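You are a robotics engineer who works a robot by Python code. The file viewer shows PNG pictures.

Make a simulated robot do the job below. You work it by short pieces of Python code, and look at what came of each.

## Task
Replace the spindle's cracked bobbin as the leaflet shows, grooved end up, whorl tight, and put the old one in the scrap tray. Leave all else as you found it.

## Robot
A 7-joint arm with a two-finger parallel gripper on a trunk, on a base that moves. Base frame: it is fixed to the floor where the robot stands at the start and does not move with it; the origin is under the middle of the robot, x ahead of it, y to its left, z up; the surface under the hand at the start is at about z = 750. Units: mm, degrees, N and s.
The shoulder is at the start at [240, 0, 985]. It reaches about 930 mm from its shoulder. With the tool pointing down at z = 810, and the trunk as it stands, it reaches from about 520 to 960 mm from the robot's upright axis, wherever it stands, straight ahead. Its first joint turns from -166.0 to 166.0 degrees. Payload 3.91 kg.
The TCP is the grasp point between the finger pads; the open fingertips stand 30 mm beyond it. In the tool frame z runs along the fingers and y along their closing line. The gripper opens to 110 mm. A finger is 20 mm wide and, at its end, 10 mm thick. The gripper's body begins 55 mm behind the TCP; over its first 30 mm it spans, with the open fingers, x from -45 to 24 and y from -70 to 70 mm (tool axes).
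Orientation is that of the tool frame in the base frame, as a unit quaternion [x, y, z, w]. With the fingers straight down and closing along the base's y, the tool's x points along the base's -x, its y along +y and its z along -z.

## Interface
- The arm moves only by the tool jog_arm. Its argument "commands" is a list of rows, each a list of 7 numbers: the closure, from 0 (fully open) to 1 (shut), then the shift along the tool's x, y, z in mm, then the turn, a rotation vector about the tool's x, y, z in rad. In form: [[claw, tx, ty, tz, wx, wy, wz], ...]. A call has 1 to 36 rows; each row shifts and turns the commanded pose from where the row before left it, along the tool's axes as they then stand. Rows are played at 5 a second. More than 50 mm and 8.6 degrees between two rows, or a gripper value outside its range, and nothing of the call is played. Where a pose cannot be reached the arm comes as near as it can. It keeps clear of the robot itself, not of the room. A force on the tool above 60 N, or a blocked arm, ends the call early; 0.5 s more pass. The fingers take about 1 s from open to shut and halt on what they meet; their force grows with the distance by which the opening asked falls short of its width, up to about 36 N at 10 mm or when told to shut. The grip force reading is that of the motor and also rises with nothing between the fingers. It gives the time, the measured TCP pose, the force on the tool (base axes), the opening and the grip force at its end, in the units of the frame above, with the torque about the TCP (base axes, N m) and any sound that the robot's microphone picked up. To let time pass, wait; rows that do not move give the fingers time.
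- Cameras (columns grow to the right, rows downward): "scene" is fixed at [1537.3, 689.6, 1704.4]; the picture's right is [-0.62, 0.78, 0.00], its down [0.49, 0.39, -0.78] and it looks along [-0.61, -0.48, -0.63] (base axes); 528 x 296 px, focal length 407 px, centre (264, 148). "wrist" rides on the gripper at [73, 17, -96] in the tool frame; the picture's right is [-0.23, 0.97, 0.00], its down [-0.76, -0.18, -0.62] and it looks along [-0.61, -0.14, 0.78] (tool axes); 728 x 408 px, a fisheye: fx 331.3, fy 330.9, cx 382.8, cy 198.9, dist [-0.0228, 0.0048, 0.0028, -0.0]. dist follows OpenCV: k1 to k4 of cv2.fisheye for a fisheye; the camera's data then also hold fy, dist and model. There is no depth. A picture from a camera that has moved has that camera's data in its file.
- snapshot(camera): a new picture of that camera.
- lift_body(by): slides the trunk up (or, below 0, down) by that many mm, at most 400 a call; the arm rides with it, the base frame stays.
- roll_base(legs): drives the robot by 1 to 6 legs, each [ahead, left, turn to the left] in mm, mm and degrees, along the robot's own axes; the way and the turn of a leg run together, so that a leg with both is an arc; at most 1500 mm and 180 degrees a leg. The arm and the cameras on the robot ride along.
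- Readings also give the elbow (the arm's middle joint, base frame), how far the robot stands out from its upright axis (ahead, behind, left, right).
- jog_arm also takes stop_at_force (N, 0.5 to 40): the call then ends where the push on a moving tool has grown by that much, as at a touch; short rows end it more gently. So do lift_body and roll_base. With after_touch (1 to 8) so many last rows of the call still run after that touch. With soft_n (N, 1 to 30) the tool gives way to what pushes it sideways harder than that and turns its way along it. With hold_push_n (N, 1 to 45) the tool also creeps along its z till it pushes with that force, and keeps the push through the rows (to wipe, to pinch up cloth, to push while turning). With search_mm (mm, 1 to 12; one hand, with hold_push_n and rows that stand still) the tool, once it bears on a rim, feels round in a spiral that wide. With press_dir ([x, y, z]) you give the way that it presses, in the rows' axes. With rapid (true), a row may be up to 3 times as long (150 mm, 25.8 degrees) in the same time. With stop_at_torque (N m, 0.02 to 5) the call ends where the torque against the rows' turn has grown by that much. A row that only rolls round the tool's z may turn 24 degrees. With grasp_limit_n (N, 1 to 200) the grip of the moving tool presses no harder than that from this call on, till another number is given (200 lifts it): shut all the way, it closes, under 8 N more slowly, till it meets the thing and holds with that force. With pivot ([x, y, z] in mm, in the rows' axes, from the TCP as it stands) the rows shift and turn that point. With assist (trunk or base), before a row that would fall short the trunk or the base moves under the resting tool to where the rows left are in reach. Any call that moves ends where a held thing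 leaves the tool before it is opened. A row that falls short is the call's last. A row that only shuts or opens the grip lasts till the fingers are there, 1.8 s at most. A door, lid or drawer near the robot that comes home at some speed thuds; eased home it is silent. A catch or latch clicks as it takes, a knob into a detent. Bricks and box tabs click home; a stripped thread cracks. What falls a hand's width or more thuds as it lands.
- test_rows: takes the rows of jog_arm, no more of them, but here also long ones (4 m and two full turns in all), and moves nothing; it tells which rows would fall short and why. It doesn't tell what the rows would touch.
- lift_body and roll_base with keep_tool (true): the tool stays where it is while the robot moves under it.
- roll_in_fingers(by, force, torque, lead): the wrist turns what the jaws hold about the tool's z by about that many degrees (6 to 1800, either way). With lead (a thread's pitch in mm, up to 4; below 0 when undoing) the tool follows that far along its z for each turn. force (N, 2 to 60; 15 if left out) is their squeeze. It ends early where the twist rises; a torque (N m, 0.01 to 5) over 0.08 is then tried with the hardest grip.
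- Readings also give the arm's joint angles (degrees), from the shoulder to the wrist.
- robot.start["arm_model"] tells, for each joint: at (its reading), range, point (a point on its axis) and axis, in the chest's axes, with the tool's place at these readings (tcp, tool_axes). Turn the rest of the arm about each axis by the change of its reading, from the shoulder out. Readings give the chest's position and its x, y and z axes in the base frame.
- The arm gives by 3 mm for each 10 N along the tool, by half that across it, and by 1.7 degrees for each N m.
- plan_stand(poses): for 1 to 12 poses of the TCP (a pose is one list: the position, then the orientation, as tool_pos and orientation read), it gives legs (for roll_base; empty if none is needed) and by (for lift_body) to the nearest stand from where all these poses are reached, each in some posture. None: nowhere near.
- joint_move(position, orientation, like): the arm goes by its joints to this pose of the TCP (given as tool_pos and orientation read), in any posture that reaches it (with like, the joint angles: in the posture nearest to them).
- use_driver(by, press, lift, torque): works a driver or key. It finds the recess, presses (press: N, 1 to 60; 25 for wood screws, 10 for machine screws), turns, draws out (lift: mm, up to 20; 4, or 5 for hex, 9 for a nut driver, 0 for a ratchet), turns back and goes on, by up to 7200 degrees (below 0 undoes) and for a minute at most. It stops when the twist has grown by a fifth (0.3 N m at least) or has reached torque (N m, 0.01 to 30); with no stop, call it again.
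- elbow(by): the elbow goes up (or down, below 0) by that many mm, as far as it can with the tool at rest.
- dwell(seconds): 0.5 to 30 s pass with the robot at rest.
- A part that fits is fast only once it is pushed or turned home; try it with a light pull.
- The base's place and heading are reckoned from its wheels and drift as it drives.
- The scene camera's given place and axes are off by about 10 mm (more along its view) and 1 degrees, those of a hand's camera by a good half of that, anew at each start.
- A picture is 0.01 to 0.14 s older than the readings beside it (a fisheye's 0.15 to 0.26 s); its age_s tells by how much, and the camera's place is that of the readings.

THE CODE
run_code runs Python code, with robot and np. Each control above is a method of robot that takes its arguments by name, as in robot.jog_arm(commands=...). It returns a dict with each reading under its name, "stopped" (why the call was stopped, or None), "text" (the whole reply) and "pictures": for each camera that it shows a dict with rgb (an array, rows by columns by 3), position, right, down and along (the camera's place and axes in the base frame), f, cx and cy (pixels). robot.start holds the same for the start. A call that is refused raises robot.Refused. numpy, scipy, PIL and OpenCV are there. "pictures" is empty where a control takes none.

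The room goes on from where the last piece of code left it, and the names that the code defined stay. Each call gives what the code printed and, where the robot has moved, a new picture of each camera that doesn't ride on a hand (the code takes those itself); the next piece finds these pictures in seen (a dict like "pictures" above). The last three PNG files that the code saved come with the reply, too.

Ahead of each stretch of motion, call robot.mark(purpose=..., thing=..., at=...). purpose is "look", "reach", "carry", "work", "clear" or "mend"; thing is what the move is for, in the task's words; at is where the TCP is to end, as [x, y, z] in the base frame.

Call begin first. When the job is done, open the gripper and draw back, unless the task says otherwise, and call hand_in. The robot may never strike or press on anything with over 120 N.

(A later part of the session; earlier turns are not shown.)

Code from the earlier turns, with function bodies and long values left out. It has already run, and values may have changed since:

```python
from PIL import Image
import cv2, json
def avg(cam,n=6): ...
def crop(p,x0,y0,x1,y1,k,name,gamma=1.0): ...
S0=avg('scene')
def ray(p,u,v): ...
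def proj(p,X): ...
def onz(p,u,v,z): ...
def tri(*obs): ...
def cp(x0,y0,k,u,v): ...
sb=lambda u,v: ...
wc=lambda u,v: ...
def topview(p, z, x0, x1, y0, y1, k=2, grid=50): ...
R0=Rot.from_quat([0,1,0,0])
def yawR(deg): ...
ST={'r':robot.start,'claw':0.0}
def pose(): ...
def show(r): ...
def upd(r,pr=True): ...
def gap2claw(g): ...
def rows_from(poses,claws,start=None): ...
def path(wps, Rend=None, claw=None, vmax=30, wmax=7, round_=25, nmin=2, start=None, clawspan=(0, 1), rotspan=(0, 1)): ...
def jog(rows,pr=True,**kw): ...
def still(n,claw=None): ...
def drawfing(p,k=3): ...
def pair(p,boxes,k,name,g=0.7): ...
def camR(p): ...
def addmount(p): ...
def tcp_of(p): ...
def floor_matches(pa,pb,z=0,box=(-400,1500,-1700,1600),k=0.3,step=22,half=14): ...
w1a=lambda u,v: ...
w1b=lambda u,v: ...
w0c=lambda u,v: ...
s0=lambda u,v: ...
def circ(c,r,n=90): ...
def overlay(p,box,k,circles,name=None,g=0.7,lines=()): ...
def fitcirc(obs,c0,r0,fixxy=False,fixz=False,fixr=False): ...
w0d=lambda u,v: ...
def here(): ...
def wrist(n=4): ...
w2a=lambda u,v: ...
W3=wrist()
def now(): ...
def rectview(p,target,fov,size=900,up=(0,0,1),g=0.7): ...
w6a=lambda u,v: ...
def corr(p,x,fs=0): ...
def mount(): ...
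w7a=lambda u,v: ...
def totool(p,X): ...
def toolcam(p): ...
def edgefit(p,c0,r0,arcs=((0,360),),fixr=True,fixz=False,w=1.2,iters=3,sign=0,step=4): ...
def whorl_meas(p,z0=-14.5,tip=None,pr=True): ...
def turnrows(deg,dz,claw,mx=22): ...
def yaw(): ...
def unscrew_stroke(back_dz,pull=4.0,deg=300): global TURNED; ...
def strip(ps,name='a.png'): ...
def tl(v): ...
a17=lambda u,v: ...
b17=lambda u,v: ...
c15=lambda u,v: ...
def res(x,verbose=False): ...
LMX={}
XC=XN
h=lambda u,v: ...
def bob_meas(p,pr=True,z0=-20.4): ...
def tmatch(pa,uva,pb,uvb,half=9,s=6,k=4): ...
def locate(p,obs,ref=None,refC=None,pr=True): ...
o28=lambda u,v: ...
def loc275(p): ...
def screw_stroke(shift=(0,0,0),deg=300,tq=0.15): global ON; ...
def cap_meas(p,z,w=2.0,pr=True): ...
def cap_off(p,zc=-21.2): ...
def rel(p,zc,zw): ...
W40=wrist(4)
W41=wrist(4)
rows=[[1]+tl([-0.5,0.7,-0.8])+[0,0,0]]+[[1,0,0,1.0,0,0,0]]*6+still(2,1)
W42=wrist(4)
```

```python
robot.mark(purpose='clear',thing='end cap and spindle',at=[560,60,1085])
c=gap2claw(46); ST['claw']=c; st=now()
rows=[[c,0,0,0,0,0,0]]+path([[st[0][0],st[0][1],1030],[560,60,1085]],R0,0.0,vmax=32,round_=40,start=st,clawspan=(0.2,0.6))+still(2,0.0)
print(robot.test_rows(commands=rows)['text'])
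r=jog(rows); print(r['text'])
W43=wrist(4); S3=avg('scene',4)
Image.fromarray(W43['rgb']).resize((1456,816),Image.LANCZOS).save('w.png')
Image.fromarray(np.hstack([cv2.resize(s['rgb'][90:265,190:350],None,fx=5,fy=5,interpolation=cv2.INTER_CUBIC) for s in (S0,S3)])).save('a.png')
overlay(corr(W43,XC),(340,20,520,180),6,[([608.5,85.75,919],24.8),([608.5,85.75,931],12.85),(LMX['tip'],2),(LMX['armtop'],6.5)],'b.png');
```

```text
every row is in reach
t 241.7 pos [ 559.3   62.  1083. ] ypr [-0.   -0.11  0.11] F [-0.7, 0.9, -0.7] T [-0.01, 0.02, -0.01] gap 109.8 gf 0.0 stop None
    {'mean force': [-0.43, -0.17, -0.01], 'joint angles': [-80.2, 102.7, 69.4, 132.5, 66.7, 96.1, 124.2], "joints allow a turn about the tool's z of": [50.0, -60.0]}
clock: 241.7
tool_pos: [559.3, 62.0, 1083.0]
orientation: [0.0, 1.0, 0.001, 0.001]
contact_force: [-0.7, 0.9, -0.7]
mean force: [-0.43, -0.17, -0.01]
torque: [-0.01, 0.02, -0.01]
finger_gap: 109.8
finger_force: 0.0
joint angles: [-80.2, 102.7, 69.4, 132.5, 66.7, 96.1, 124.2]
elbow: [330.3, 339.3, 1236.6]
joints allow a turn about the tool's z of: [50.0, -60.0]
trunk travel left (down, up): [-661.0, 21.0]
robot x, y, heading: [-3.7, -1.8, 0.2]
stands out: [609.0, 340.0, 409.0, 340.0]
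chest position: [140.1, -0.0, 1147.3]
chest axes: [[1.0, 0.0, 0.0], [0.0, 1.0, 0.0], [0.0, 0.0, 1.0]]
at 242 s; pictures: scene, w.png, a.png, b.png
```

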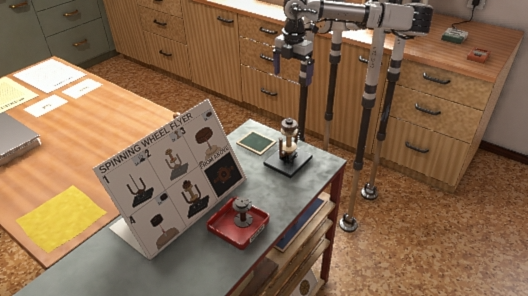

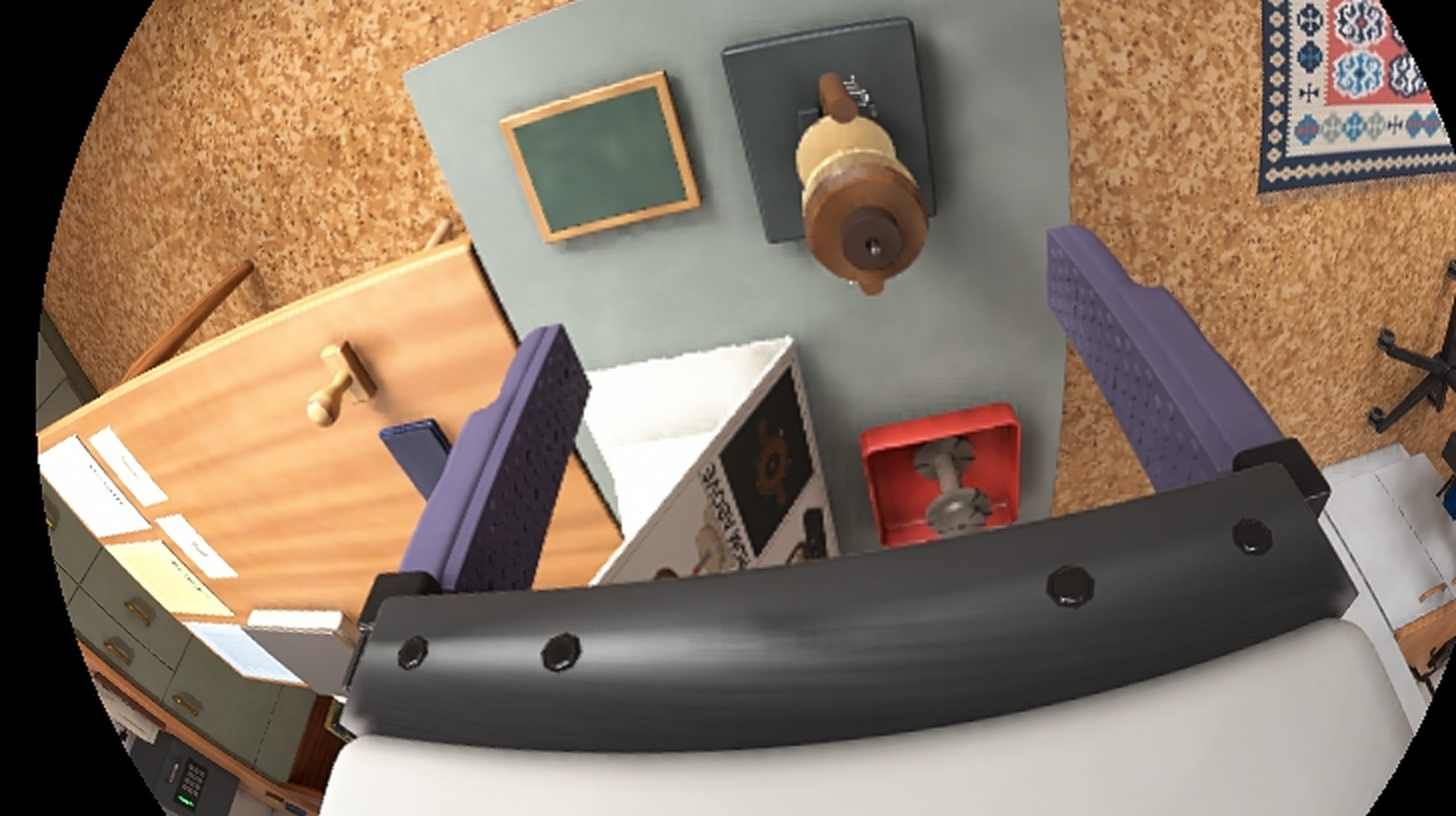

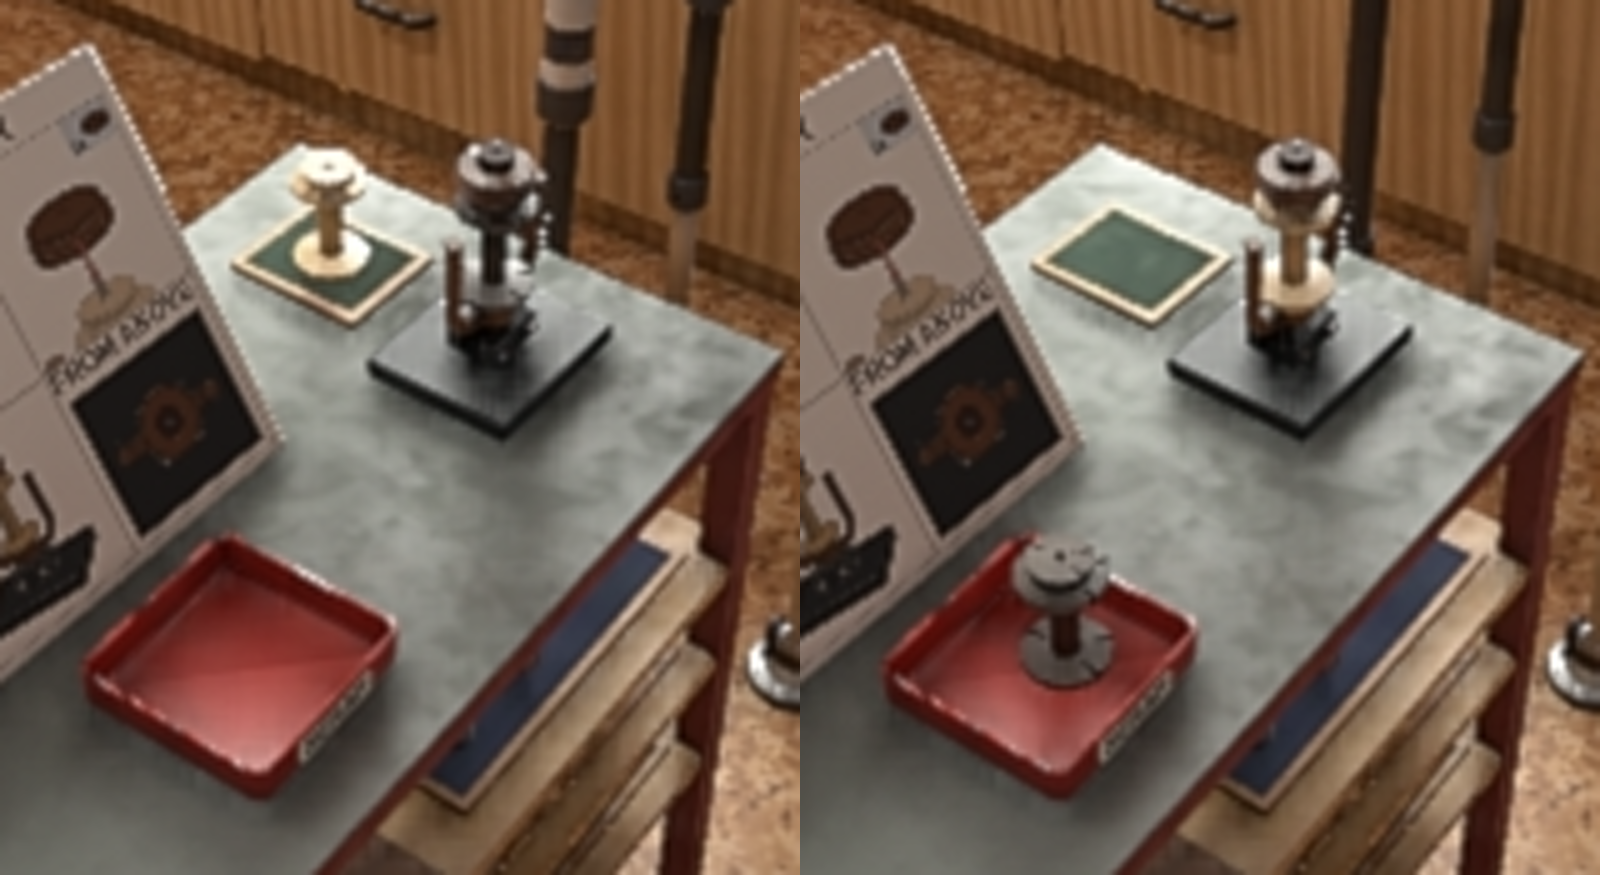

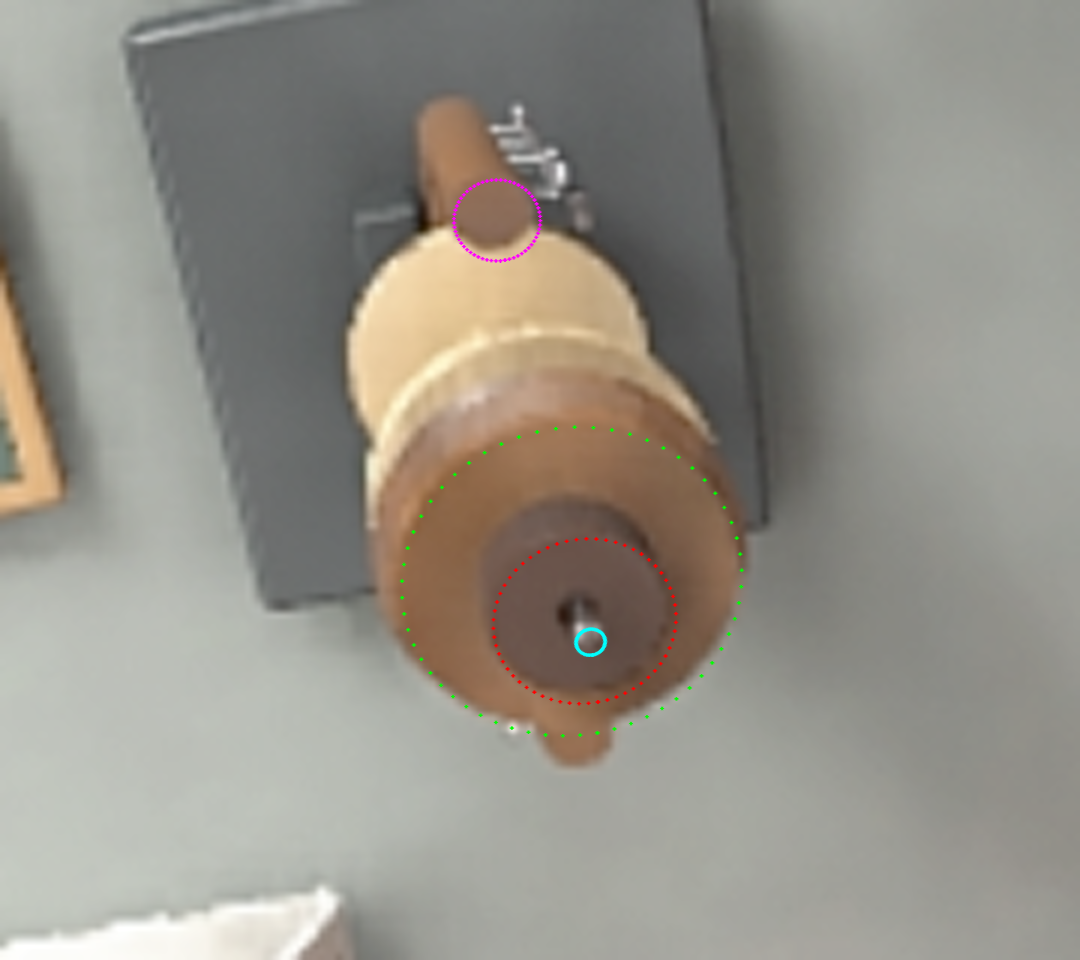

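Request:
hand_in()

```text
Handed in.
```

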